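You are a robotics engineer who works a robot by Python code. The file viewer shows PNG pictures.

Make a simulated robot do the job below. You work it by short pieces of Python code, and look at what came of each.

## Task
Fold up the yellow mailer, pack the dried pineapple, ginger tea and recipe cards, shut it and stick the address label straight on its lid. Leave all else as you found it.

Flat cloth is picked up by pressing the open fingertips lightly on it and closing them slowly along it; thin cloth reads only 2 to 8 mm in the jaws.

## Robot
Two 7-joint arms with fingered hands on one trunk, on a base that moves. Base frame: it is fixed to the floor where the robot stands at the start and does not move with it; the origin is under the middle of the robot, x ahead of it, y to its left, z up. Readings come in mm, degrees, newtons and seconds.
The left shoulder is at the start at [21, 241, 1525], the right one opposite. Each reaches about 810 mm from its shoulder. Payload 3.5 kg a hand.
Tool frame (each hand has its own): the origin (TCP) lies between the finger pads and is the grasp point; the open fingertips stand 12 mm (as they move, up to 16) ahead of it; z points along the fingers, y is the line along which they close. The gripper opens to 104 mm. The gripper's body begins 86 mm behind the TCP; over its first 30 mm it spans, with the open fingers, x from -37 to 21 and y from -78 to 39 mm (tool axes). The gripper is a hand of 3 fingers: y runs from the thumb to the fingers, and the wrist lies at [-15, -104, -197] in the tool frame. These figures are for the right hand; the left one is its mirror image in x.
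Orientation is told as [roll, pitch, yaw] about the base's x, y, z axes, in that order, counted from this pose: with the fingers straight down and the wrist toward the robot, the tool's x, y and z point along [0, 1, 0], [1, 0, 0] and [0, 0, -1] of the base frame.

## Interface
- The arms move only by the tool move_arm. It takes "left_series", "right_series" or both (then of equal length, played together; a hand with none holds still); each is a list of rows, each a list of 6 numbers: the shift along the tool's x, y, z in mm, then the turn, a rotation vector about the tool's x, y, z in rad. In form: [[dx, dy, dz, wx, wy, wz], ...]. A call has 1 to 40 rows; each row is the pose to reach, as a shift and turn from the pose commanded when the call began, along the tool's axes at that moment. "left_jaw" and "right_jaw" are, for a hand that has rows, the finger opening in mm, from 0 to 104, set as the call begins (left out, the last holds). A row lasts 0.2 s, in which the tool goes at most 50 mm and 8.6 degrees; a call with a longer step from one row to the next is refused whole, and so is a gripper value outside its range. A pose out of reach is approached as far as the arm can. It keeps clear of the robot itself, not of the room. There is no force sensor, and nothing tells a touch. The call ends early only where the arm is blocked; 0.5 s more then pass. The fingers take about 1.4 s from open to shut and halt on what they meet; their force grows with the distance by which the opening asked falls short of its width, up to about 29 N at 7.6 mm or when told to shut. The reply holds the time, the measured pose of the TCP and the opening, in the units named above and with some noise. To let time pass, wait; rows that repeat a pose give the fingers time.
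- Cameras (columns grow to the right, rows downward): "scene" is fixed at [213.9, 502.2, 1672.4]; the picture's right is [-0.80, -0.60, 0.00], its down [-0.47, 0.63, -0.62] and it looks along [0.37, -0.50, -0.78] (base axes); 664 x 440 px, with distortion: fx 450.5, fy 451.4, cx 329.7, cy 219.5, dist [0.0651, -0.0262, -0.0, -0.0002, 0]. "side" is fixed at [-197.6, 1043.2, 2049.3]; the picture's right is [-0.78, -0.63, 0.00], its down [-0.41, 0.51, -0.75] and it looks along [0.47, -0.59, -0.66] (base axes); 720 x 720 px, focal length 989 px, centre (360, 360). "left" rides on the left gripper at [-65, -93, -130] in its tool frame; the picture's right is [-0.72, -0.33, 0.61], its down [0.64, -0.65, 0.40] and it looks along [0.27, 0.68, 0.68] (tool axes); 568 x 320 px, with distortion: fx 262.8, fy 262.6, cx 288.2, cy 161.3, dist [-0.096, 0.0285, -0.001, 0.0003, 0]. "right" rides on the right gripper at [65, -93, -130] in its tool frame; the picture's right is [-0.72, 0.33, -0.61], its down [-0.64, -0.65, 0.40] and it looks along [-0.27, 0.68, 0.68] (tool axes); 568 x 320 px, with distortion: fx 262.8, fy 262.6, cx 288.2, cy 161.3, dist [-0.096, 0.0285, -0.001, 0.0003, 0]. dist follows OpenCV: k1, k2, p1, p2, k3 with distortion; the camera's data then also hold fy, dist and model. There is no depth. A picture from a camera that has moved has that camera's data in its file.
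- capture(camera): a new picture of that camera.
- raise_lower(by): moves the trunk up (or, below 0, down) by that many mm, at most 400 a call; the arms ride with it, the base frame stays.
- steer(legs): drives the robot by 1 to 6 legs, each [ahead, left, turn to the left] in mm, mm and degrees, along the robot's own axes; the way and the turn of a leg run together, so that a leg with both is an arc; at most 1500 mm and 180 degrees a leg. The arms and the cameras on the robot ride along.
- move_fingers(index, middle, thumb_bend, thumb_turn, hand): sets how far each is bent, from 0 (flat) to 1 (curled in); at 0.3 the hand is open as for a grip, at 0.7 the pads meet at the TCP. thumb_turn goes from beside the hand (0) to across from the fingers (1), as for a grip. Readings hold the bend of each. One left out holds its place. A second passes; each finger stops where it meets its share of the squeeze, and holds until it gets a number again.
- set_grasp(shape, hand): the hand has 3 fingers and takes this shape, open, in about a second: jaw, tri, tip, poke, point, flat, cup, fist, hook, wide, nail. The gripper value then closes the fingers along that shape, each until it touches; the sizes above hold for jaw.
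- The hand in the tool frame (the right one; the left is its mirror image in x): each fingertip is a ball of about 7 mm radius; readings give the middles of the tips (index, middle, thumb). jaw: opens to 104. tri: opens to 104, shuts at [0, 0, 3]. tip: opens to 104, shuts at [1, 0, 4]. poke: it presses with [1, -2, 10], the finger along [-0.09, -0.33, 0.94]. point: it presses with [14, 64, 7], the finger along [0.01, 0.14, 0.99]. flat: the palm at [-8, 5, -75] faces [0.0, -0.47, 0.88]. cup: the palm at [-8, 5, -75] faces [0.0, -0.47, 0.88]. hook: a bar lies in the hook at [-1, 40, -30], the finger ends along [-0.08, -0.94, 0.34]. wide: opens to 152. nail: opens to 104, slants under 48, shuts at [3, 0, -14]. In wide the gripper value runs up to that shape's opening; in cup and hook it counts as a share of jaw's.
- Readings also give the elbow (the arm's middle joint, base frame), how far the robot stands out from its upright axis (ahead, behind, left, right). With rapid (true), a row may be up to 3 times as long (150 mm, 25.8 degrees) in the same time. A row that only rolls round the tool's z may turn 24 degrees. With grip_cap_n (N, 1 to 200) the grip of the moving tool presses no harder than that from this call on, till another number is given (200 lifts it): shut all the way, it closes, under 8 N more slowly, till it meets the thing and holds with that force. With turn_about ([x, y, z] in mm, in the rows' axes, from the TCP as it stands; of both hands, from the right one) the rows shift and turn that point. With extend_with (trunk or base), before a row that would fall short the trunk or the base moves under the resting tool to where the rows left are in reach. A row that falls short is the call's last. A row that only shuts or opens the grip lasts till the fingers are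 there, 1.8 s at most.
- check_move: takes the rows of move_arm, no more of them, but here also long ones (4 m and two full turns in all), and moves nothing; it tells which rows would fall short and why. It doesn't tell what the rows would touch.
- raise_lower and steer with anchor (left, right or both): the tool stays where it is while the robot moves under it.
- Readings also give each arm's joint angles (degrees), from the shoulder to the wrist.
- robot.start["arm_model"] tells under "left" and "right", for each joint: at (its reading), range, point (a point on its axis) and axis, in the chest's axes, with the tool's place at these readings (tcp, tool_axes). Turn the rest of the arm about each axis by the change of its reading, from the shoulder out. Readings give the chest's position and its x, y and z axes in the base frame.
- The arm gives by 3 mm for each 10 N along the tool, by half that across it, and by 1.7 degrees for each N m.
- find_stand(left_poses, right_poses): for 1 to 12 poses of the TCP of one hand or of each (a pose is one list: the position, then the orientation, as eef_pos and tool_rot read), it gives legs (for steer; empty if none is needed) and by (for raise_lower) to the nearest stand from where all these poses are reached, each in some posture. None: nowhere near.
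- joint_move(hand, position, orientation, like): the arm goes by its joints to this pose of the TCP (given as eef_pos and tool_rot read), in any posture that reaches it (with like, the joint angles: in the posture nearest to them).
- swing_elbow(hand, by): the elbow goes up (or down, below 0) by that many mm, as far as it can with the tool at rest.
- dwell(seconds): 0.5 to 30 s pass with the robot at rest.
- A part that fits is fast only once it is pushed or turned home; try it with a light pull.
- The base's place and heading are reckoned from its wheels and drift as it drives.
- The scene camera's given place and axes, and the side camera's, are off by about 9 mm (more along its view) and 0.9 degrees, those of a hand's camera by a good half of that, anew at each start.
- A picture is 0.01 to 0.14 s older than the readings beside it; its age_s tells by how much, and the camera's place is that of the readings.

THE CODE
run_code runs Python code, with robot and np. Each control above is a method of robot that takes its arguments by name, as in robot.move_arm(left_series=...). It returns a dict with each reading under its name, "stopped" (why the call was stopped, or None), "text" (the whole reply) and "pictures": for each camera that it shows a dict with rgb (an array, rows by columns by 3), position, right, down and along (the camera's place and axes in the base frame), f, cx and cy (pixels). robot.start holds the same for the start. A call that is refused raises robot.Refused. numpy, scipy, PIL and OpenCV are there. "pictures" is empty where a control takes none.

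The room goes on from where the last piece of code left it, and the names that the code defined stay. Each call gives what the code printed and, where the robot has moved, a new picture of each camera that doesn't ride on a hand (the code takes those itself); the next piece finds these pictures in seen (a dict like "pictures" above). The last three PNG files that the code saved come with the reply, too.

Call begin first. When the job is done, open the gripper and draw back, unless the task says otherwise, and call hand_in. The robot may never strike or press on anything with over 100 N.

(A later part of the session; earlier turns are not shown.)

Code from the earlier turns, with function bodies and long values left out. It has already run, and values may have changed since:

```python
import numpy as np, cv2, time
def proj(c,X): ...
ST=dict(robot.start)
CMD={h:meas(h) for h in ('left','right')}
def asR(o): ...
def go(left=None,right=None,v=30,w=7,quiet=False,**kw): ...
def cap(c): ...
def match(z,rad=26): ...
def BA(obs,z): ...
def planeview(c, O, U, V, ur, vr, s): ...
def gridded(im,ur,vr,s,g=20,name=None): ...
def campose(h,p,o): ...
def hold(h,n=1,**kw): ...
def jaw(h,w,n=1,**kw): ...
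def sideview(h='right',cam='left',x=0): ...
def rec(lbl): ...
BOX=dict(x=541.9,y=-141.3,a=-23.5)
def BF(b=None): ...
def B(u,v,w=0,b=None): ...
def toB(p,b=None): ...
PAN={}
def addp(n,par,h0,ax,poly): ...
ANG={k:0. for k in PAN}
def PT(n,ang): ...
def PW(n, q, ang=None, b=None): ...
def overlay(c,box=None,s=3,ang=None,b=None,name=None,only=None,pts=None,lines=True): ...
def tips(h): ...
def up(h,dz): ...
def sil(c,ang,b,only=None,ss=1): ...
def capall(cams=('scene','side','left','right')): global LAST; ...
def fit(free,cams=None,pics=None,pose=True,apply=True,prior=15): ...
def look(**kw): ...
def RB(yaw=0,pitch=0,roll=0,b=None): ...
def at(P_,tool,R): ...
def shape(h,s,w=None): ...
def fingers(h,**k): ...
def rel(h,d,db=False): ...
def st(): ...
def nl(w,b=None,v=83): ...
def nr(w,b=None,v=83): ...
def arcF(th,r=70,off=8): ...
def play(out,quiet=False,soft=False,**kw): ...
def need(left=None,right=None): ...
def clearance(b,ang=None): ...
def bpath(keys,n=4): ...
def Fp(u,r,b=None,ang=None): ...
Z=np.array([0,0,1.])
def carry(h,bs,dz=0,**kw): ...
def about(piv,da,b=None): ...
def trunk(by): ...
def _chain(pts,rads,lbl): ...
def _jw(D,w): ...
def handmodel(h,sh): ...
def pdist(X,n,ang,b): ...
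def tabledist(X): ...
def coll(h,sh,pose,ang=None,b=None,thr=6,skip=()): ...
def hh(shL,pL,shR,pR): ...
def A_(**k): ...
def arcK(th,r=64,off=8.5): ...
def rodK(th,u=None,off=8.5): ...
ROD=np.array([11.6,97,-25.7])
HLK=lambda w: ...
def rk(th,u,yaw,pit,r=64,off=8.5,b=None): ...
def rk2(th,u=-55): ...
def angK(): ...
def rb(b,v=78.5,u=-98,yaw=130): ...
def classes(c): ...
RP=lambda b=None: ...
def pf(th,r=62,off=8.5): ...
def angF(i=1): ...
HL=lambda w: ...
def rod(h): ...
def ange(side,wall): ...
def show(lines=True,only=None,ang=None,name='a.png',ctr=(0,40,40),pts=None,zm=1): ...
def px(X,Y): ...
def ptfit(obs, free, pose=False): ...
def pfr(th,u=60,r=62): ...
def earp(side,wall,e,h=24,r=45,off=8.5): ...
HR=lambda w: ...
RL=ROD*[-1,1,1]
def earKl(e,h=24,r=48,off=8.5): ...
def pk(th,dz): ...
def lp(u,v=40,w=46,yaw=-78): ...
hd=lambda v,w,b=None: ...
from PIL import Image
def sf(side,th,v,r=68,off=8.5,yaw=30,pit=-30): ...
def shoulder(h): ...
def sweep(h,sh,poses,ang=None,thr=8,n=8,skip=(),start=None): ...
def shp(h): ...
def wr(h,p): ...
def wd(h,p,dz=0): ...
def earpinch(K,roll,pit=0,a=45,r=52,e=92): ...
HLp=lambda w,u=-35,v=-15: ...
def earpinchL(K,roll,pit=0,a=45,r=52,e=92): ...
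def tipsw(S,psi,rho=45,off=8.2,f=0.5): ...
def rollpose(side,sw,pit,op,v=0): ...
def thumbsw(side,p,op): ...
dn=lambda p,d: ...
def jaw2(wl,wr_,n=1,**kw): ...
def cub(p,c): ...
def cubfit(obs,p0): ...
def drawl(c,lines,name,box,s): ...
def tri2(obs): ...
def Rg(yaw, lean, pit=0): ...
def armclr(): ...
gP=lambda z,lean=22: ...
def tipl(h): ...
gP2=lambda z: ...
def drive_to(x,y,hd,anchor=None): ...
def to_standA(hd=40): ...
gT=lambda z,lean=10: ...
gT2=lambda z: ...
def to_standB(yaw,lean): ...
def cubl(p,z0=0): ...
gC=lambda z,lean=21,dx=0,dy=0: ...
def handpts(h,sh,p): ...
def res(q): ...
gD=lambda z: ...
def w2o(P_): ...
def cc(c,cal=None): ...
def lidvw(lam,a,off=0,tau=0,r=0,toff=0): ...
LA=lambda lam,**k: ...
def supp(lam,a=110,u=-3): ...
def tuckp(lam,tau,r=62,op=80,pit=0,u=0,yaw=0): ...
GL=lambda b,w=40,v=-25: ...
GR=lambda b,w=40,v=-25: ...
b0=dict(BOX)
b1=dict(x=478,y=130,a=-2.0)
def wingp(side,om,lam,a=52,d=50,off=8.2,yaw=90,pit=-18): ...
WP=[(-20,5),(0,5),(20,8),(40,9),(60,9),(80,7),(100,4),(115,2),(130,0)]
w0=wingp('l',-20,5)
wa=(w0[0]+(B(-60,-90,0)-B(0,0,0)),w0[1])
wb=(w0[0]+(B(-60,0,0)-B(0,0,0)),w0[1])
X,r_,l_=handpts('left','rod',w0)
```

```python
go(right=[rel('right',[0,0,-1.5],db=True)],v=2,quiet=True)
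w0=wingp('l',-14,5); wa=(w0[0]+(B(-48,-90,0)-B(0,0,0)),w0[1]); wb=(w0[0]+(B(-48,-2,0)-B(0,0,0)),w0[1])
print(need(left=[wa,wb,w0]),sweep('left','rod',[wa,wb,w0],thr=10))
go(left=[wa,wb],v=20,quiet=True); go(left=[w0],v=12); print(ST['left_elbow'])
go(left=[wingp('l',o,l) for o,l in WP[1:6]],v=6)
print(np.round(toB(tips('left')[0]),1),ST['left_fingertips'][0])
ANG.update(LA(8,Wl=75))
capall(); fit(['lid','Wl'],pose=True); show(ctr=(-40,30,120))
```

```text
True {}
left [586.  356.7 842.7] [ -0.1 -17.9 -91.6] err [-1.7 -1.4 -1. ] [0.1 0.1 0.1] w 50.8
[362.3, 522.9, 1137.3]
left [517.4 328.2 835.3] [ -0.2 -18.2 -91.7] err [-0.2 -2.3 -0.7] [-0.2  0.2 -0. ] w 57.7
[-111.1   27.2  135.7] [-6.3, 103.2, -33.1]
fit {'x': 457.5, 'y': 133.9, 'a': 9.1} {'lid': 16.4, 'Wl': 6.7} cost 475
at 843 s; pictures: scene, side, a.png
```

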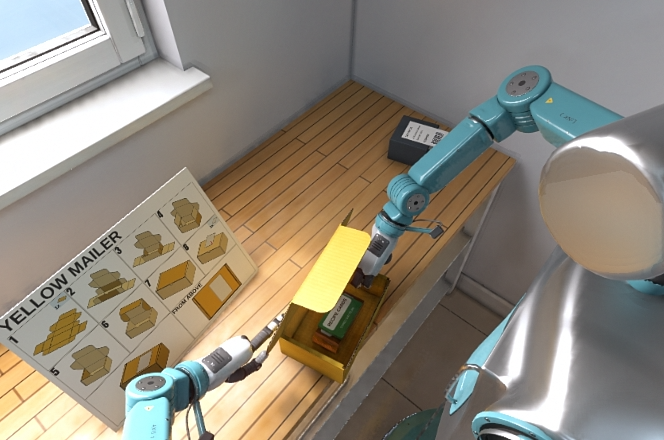

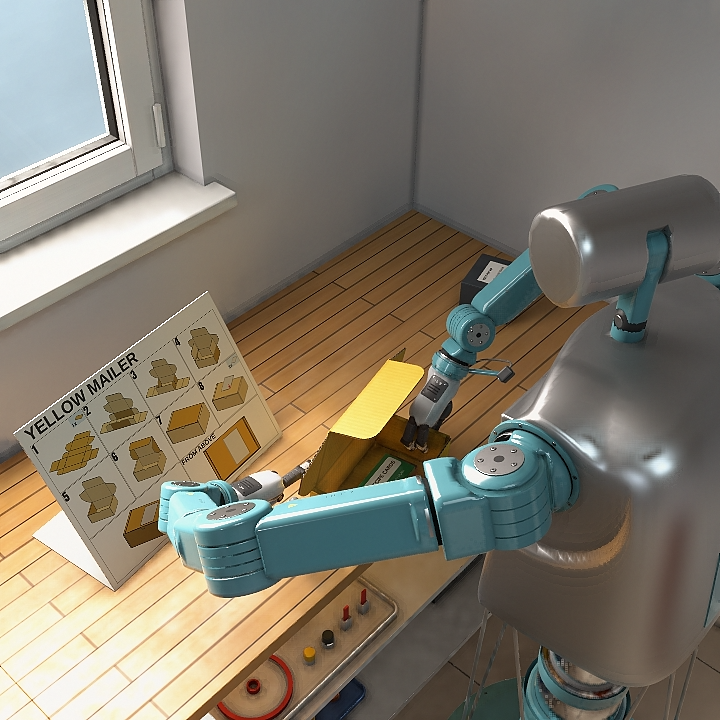

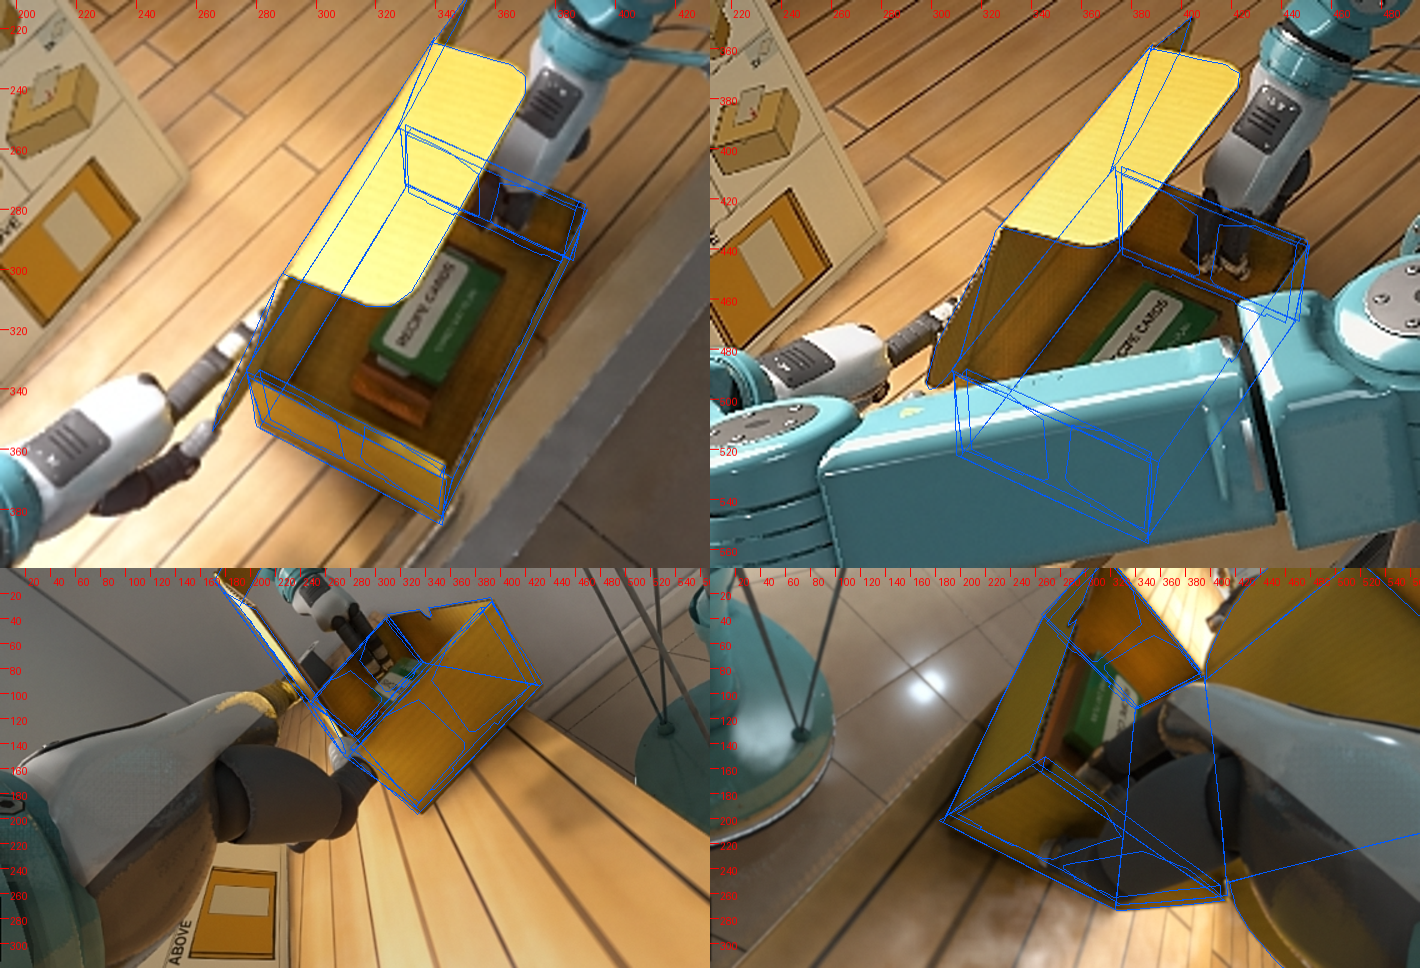

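```python
p=CMD['left']
go(left=[(p[0]+np.array([25,25,0]),p[1]),(p[0]+np.array([30,100,5]),p[1])],v=12,quiet=True)
go(right=[up('right',7)],v=2)
capall(); fit(['lid','Wl'],pose=True); show(ctr=(-100,70,90),zm=2.2)
```

```text
right [449.4  23.9 808.4] [-4.9  0.2 88.1] err [0.1 0.7 0.6] [-0.2  0.1  0.1] w 7.6
fit {'x': 459.6, 'y': 130.1, 'a': 9.1} {'lid': 14.9, 'Wl': 5.3} cost 345
at 847 s; pictures: scene, side, a.png
```

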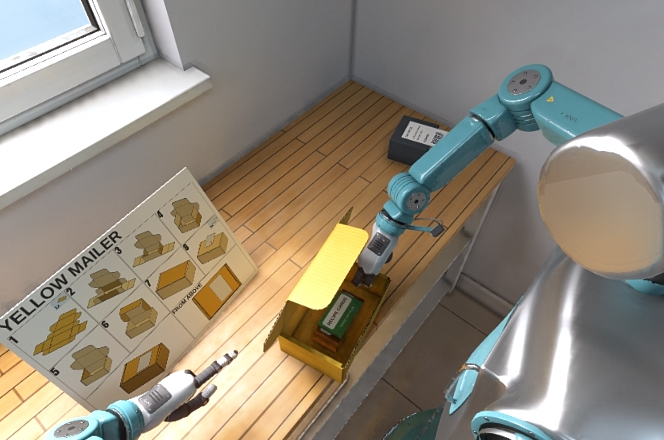

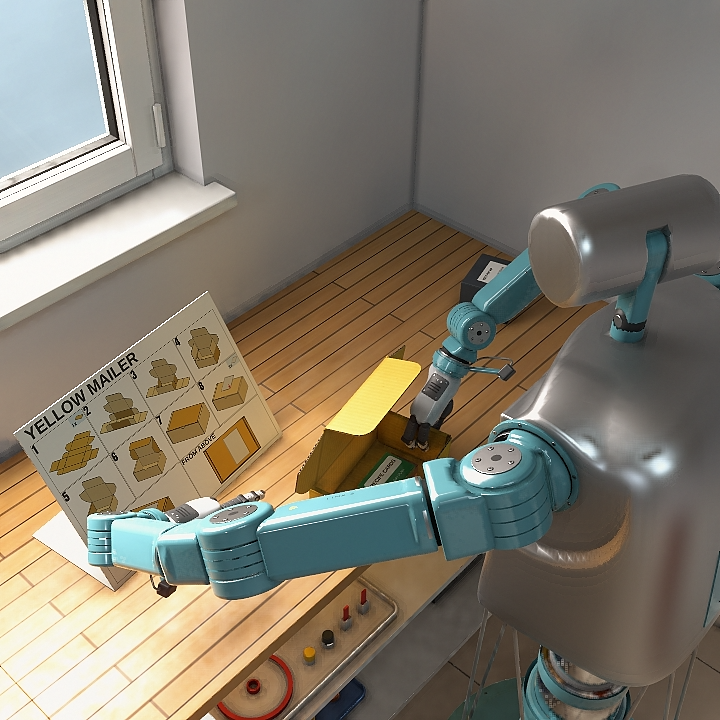

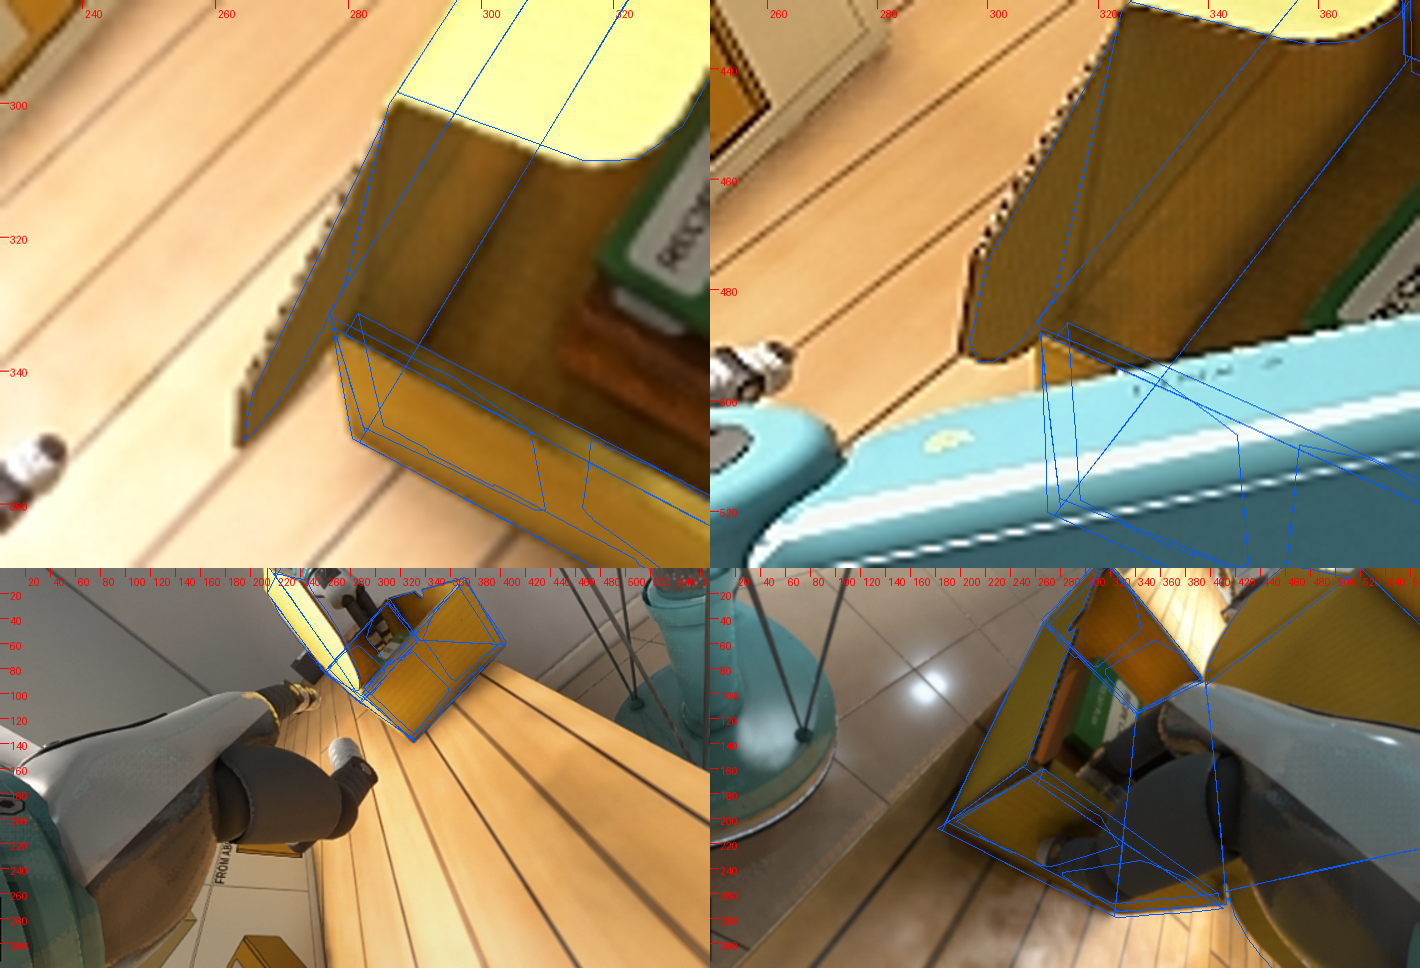

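```python
jaw('right',30)
b0=dict(BOX); b1=dict(x=482,y=130,a=-2.0)
go(right=[GR(b0,45,-32)],v=5,w=4,quiet=True)
p=CMD['left']; go(left=[(B(-250,-40,140),RB(-85,-10))],v=20,quiet=True)
shape('left','jaw',40)
print(need(left=[GL(b0,115,-32),GL(b0,42,-32)]),sweep('left',40,[GL(b0,115,-32),GL(b0,42,-32)],thr=12,skip=('Sl','Il','Pl','eFl','eKl')))
go(left=[GL(b0,115,-32)],quiet=True); go(left=[GL(b0,44,-32)],v=15,quiet=True)
jaw2(0,0,grip_cap_n=20)
go(left=[GL(b0,48,-32)],right=[GR(b0,48,-32)],v=3,quiet=True)
go(left=[GL(b1,48,-32)],right=[GR(b1,48,-32)],v=6,w=2,quiet=True)
go(left=[GL(b1,43,-32)],right=[GR(b1,43,-32)],v=3)
BOX.update(b1)
jaw2(40,40)
go(left=[up('left',80)],right=[up('right',80)],v=20,quiet=True)
go(left=[(B(-215,-15,75),RB(-75,-25))],right=[(B(190,-60,150),RB(60,0))],quiet=True)
capall(); fit(['lid','Wl'],pose=True); show(ctr=(-100,70,90),zm=2.2)
drawl(LAST['left'],[],'z1.png',(140,0,380,160),5.5)
```

```text
left jaw [0.55, 0.55, 0.54, 1.0] [[-6.1, 27.5, 4.1], [11.0, 27.3, 3.8], [0.6, -28.0, 2.6]]
True {'tuck:palm0': (9, np.float64(1.0))}
None 3.6 9.3
left [452.4 238.1 805.1] [  5.1   0.1 -92.1] err [-1.4 -0.7 -1.2] [ 0.1 -0.1 -0.1] w 2.9
right [446.   24.1 809.2] [-4.9  0.1 88. ] err [-0.3  0.6  2.9] [-0.1  0.1 -0. ] w 9.2
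None 40.7 36.6
fit {'x': 482.2, 'y': 130.2, 'a': -3.2} {'lid': 14.6, 'Wl': 7.8} cost 479
at 869 s; pictures: scene, side, a.png, z1.png
```

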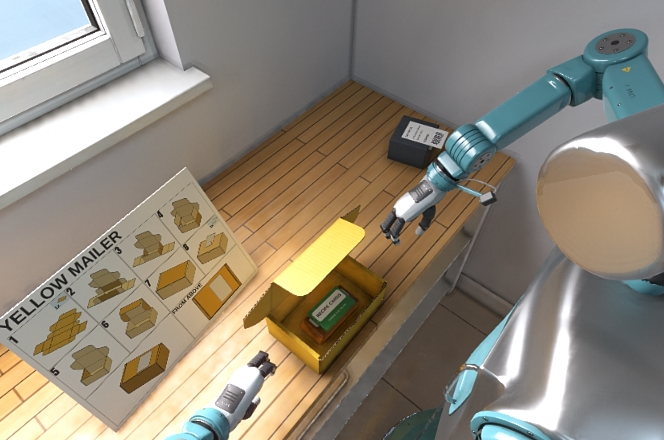

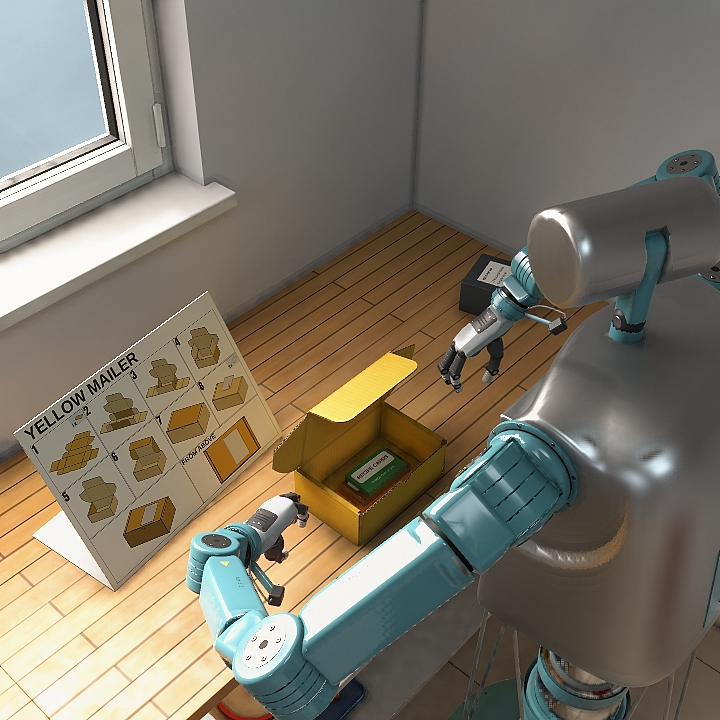

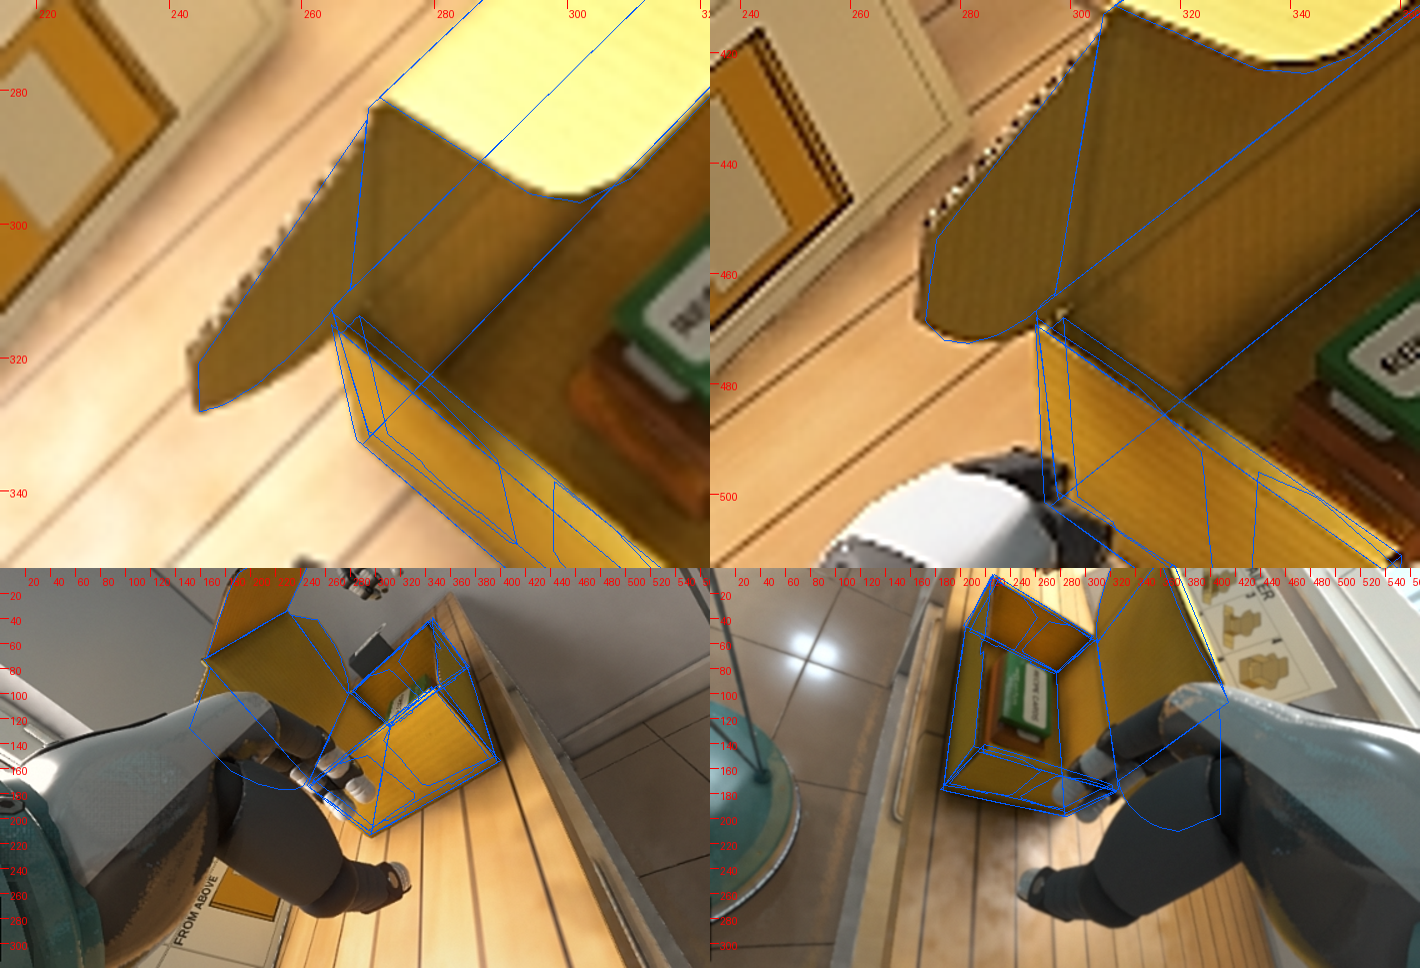

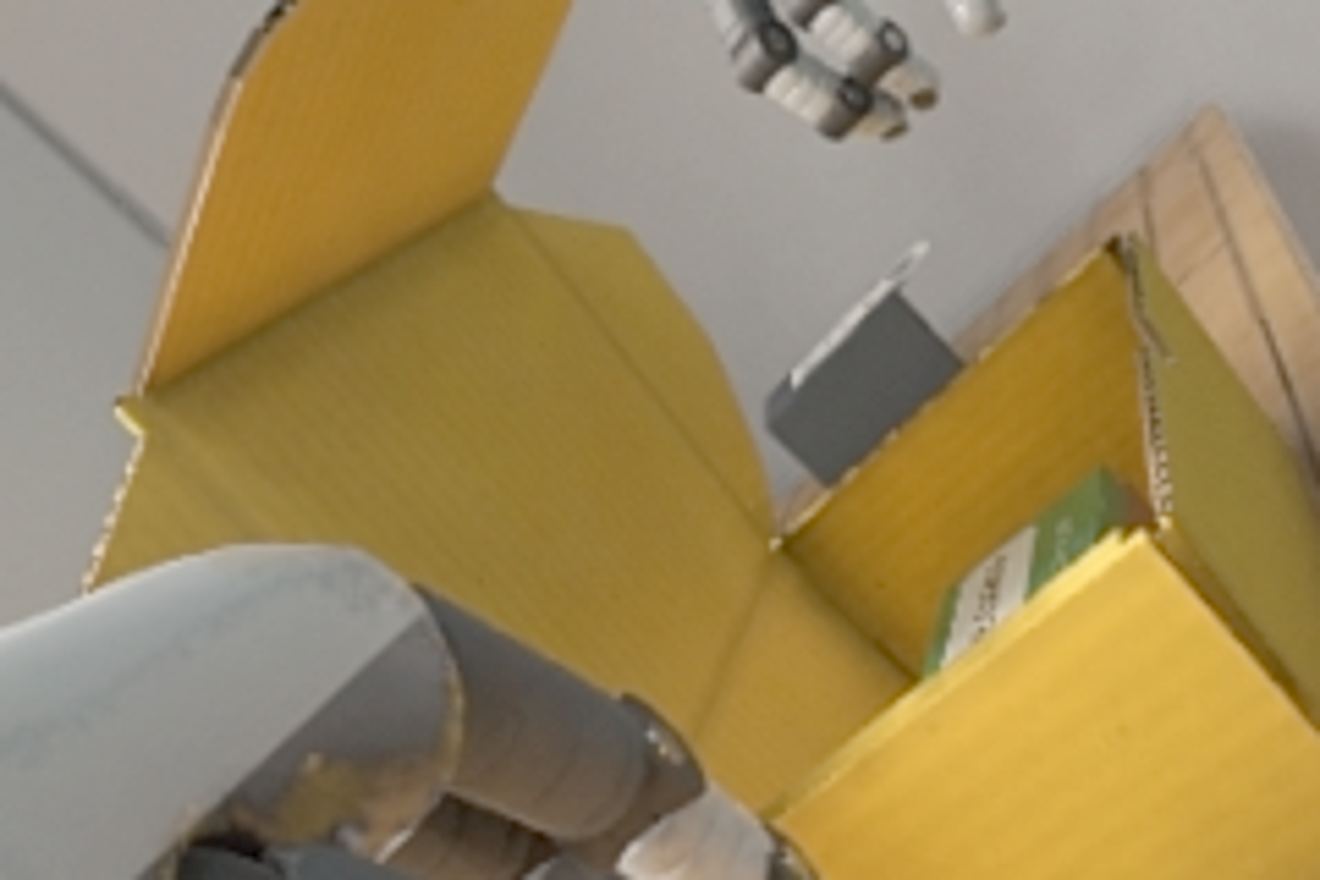

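```python
def campose_for(h,target,campos_dir,dist,px):
    pass
for p in [(B(-215,60,35),RB(-95,-12)),]:
    print(need(left=[p]),sweep('left',40,[p],thr=12))
    go(left=[p],v=20,quiet=True)
    c=cap('left'); C=cc(c); uv=proj(C,B(-105,72,83)[None])[0]; print(uv)
    u0,v0=int(uv[0]),int(uv[1])
    L=[(list(PW(n,np.vstack([PAN[n][3],PAN[n][3][:1]]))),'blue') for n in ('Wl','Sl','Pl','K')]
    drawl(c,[],'z1.png',(u0-60,max(v0-50,0),u0+60,v0+50),9)
    drawl(c,L,'z2.png',(u0-60,max(v0-50,0),u0+60,v0+50),9)
```

```text
True {}
[218.54023624 120.42008102]
at 870 s; pictures: scene, side, z1.png, z2.png
```

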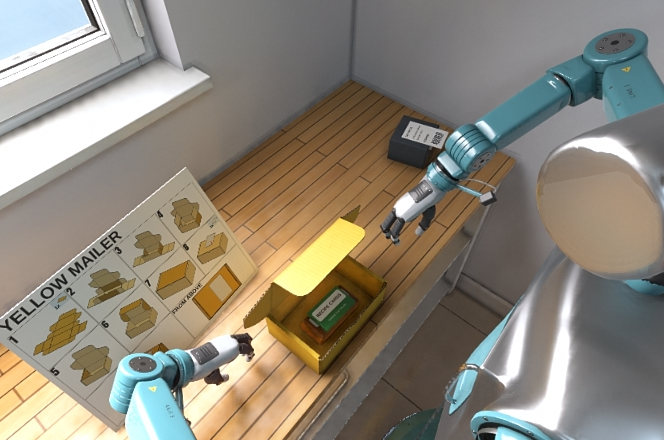

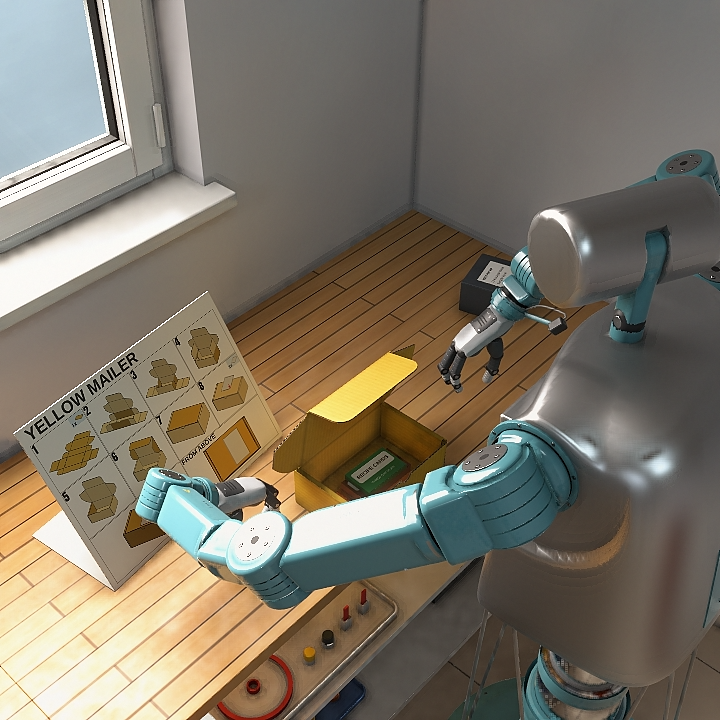

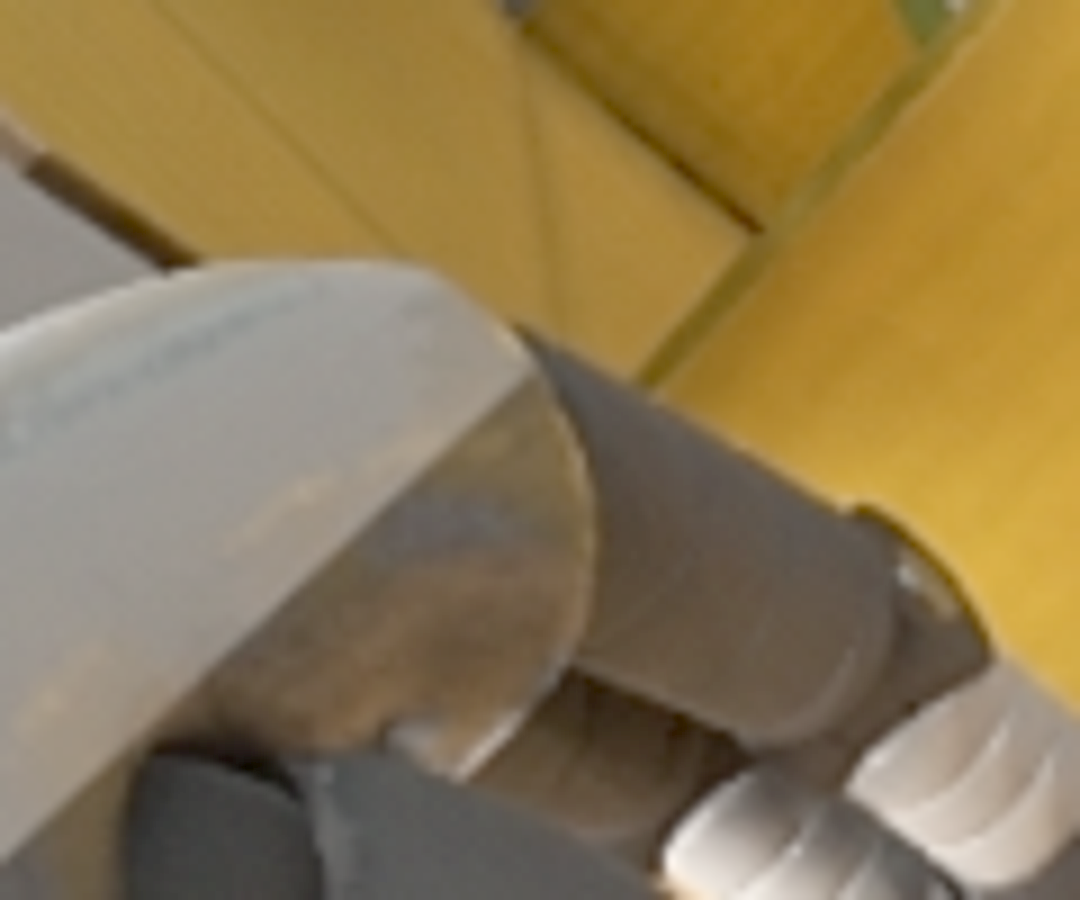

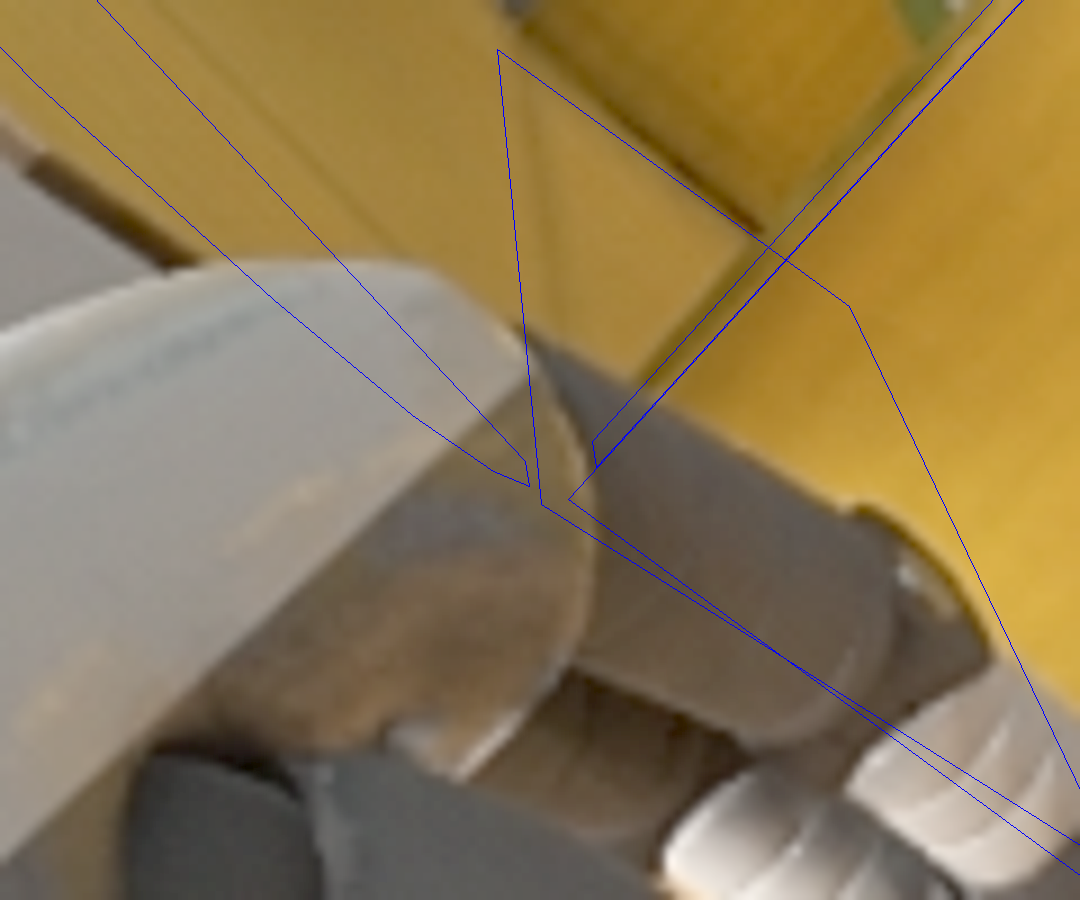

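```python
look(ctr=(0,40,100),zm=0.8,lines=False,name='a.png')
show(ctr=(0,40,100),zm=0.8,lines=True,name='b.png')
Image.fromarray(LAST['side']['rgb']).save('c.png')
```

```text
at 870 s; pictures: a.png, b.png, c.png
```

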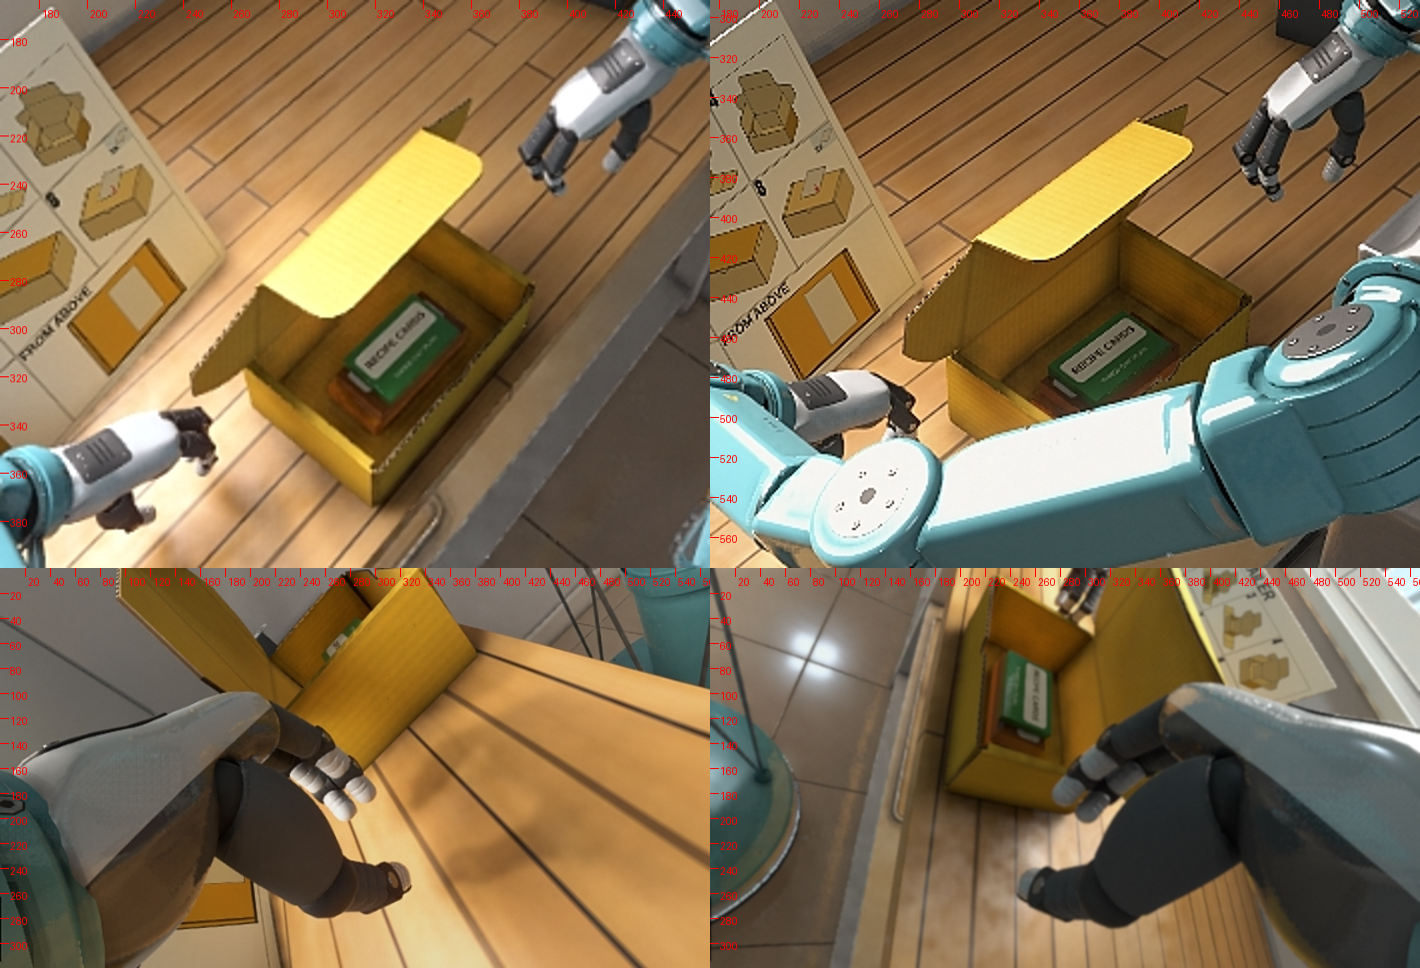

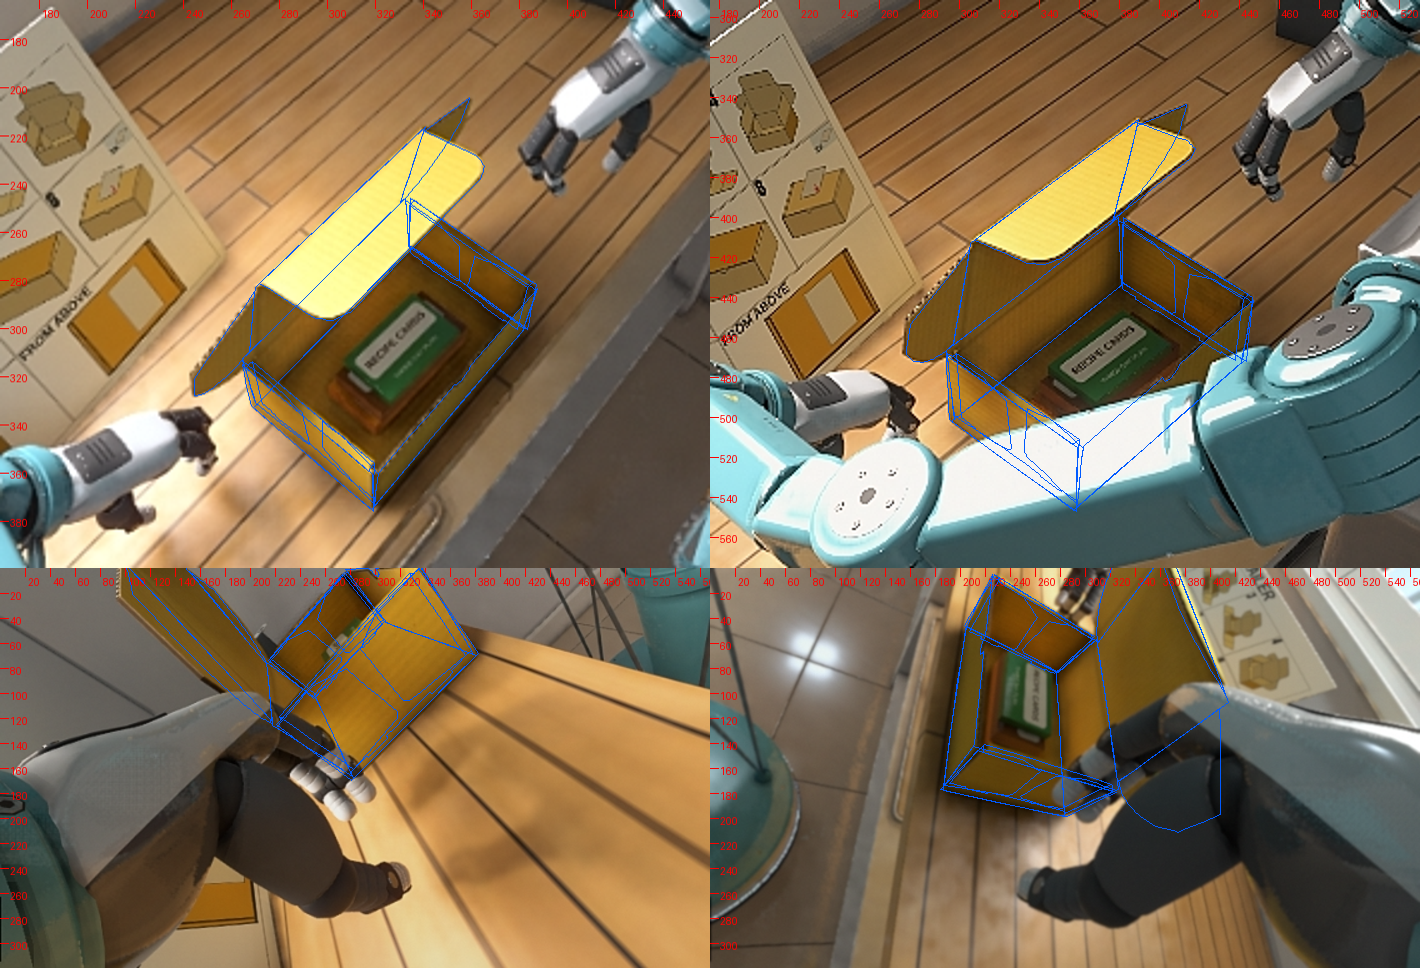

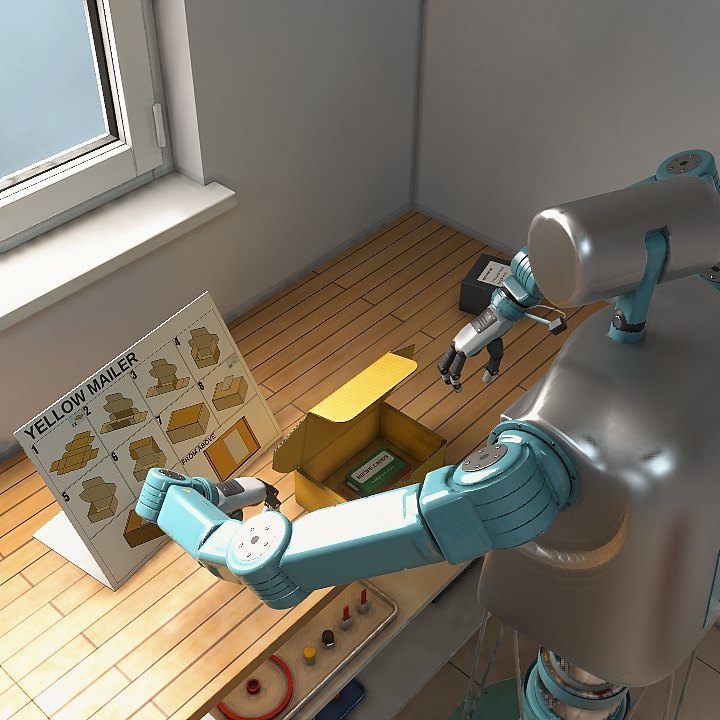

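```python
for yaw in(0,12):
  for op,v0,pit in((76,-9,0),(76,-6,0),(76,-9,-8),(76,-9,8)):
    R=RB(yaw,pit)
    p=(B(12,v0,11),R)
    X,r,l=handpts('right',op,p); Xb=np.array([toB(x) for x in X])
    # clearance from the stack
    d=np.maximum(np.abs(Xb-np.array([0,-9,24]))-np.array([64,30,24]),0); dd=np.linalg.norm(d,axis=1)-r
    path=[(B(12,-60,190),R),(B(12,v0-15,110),R),(B(12,v0,70),R),p]
    print(yaw,op,v0,pit,'stack',round(dd.min(),1),l[dd.argmin()],sweep('right',op,path,thr=10,skip=('base','table')),'wd',round(wd('right',p)),need(right=path))
print(ST['right_fingertips'],ST['right_eef_pos'])
```

```text
0 76 -9 0 stack 2.5 ind0 {'tuck:ind0': (-10, np.float64(1.0)), 'tuck:mid0': (-10, np.float64(1.12)), 'tuck:palm0': (-13, np.float64(1.62)), 'tuck:palm1': (-3, np.float64(1.88)), 'F:thu2': (7, np.float64(2.5)), 'lid:mid0': (7, np.float64(3.0)), 'tuck:wrist0': (7, np.float64(2.88)), 'F:thu1': (5, np.float64(4.0)), 'K:mid0': (10, np.float64(4.0))} wd 429 True
0 76 -6 0 stack 1.2 thu1 {'tuck:ind0': (-10, np.float64(1.0)), 'tuck:mid0': (-10, np.float64(1.12)), 'tuck:palm0': (-14, np.float64(1.62)), 'tuck:palm1': (-5, np.float64(1.88)), 'lid:mid0': (4, np.float64(3.0)), 'F:thu2': (10, np.float64(2.5)), 'tuck:wrist0': (4, np.float64(2.88)), 'K:mid0': (7, np.float64(3.88)), 'F:thu1': (8, np.float64(4.0))} wd 431 True
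0 76 -9 -8 stack -1.4 ind0 {'tuck:mid0': (-10, np.float64(1.25)), 'tuck:ind0': (-10, np.float64(1.38)), 'tuck:mid1': (-6, np.float64(1.0)), 'tuck:palm0': (-9, np.float64(1.62)), 'F:thu2': (6, np.float64(2.25)), 'F:thu1': (5, np.float64(2.75)), 'F:thu0': (1, np.float64(4.0))} wd 424 True
0 76 -9 8 stack 0.1 thu1 {'tuck:ind0': (-9, np.float64(0.75)), 'tuck:mid0': (-9, np.float64(1.25)), 'tuck:palm0': (-14, np.float64(1.62)), 'tuck:thu0': (8, np.float64(1.75)), 'tuck:palm1': (-14, np.float64(1.75)), 'tuck:wrist0': (-15, np.float64(2.88)), 'lid:mid0': (4, np.float64(3.0)), 'F:thu2': (9, np.float64(2.62)), 'K:mid0': (5, np.float64(3.88)), 'F:thu1': (8, np.float64(4.0)), 'tuck:wristT': (10, np.float64(3.88))} wd 440 True
12 76 -9 0 stack -0.4 ind0 {'tuck:mid0': (-10, np.float64(0.88)), 'tuck:ind0': (-10, np.float64(1.12)), 'tuck:palm0': (-14, np.float64(1.62)), 'tuck:palm1': (-5, np.float64(1.88)), 'F:thu2': (8, np.float64(2.38)), 'lid:mid0': (6, np.float64(3.0)), 'tuck:wrist0': (4, np.float64(2.88)), 'F:thu1': (6, np.float64(4.0)), 'K:mid0': (9, np.float64(3.88))} wd 421 True
12 76 -6 0 stack 0.3 thu1 {'tuck:mid0': (-10, np.float64(0.88)), 'tuck:ind0': (-10, np.float64(1.12)), 'tuck:palm0': (-14, np.float64(1.62)), 'tuck:palm1': (-7, np.float64(1.88)), 'lid:mid0': (3, np.float64(3.0)), 'tuck:wrist0': (1, np.float64(2.88)), 'K:mid0': (6, np.float64(3.88)), 'F:thu1': (9, np.float64(4.0))} wd 423 True
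12 76 -9 -8 stack -3.6 ind0 {'tuck:mid0': (-10, np.float64(0.75)), 'tuck:ind0': (-9, np.float64(1.38)), 'tuck:mid1': (-6, np.float64(1.0)), 'tuck:palm0': (-11, np.float64(1.62)), 'tuck:palm1': (10, np.float64(2.0)), 'F:thu2': (6, np.float64(2.38)), 'F:thu1': (6, np.float64(2.75)), 'F:thu0': (2, np.float64(4.0))} wd 413 True
12 76 -9 8 stack -0.8 thu1 {'tuck:ind0': (-10, np.float64(0.88)), 'tuck:mid0': (-9, np.float64(1.5)), 'tuck:palm0': (-14, np.float64(1.62)), 'tuck:thu0': (9, np.float64(1.75)), 'tuck:palm1': (-16, np.float64(1.75)), 'tuck:wrist0': (-18, np.float64(3.0)), 'lid:mid0': (3, np.float64(3.0)), 'F:thu2': (10, np.float64(2.62)), 'K:mid0': (4, np.float64(3.88)), 'F:thu1': (9, np.float64(4.0)), 'tuck:wristT': (5, np.float64(3.88))} wd 435 True
[[5.9, 27.5, 5.1], [-10.6, 27.9, 3.8], [-0.1, -28.4, 2.9]] [416.2, -57.8, 915.3]
at 870 s; pictures: scene, side
```

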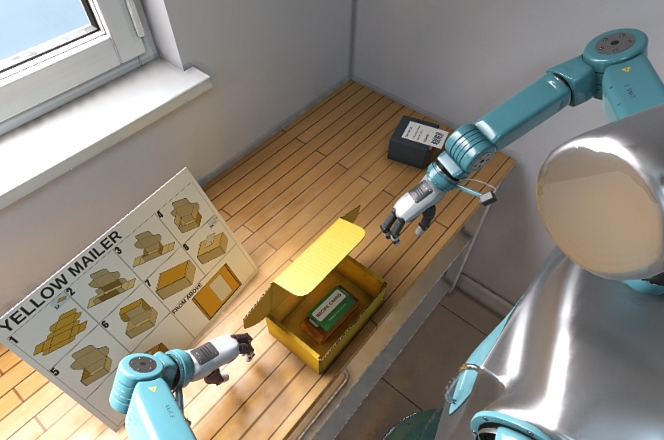

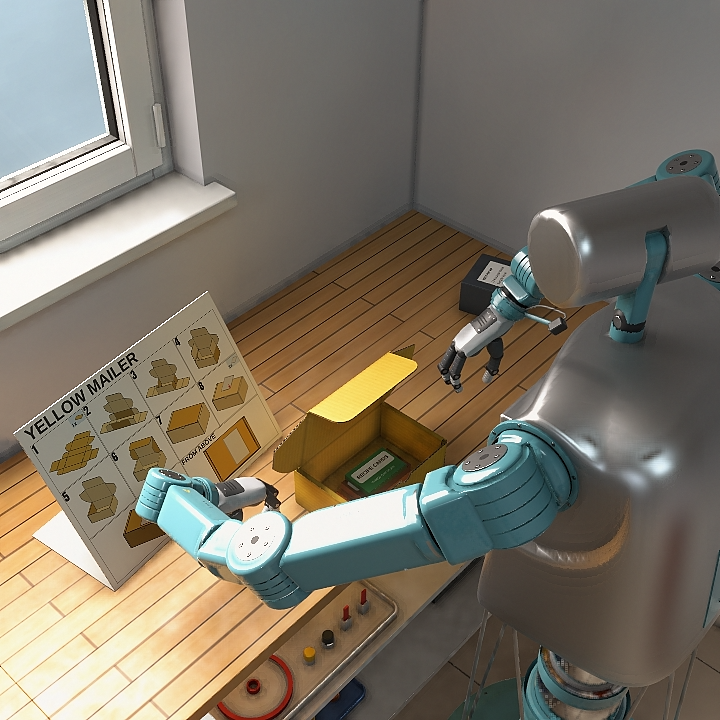

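```python
print(PAN['F'])
def Fp(u,w): 
    return PW('F',np.array([[u,-70-w,0]]))[0]
print(toB(Fp(0,50)),toB(Fp(0,81)))
HF=lambda u,w=50,dz=0:(Fp(u,w)+np.array([0,0,dz]),RB(0,0))
for u in(-20,0):
    path=[(B(u,-85,140),RB(0,0)),(B(u,-76,100),RB(0,0)),HF(u)]
    print(u,sweep('right',30,path,thr=10,skip=('base','table')),need(right=path))
    for om in(0,45,90,128):
        p=wingp('l',om,4)
        ang=LA(6,Wl=om)
        print('  ',om,hh('rod',p,2,HF(u)),coll('left','rod',p,ang,thr=8),coll('right',2,HF(u),ang,thr=8,skip=('F',)))
print(WP[0][0],len(WP))
```

```text
('base', array([  0., -70.,   0.]), array([-1.,  0.,  0.]), array([[-108. ,  -70. ,    0. ],
       [-108. , -152. ,    0. ],
       [ -11. , -152. ,    0. ],
       [  -7. , -144. ,    0. ],
       [   0. , -141.5,    0. ],
       [   7. , -144. ,    0. ],
       [  11. , -152. ,    0. ],
       [ 108. , -152. ,    0. ],
       [ 108. ,  -70. ,    0. ]]))
[ 2.19780192e-15 -7.34878237e+01  4.98782025e+01] [-5.93229017e-15 -7.56502744e+01  8.08026881e+01]
-20 {'tuck:mid0': (2, np.float64(0.5)), 'tuck:palm0': (5, np.float64(0.5))} True
   0 (153, 'ind2', 'ind0') {'Wl:ind2': 1} {}
   45 (121, 'ind2', 'ind0') {'Wl:ind2': 1} {}
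   90 (83, 'ind2', 'ind0') {'Wl:ind2': 0} {}
   128 (65, 'ind2', 'ind0') {'Wl:ind2': -1} {}
0 {'tuck:mid0': (4, np.float64(0.5)), 'tuck:palm0': (7, np.float64(0.62))} True
   0 (167, 'ind2', 'ind0') {'Wl:ind2': 1} {}
   45 (138, 'ind2', 'ind0') {'Wl:ind2': 1} {}
   90 (99, 'ind2', 'ind0') {'Wl:ind2': 0} {}
   128 (77, 'ind2', 'ind0') {'Wl:ind2': -1} {}
-20 9
at 870 s; pictures: scene, side
```

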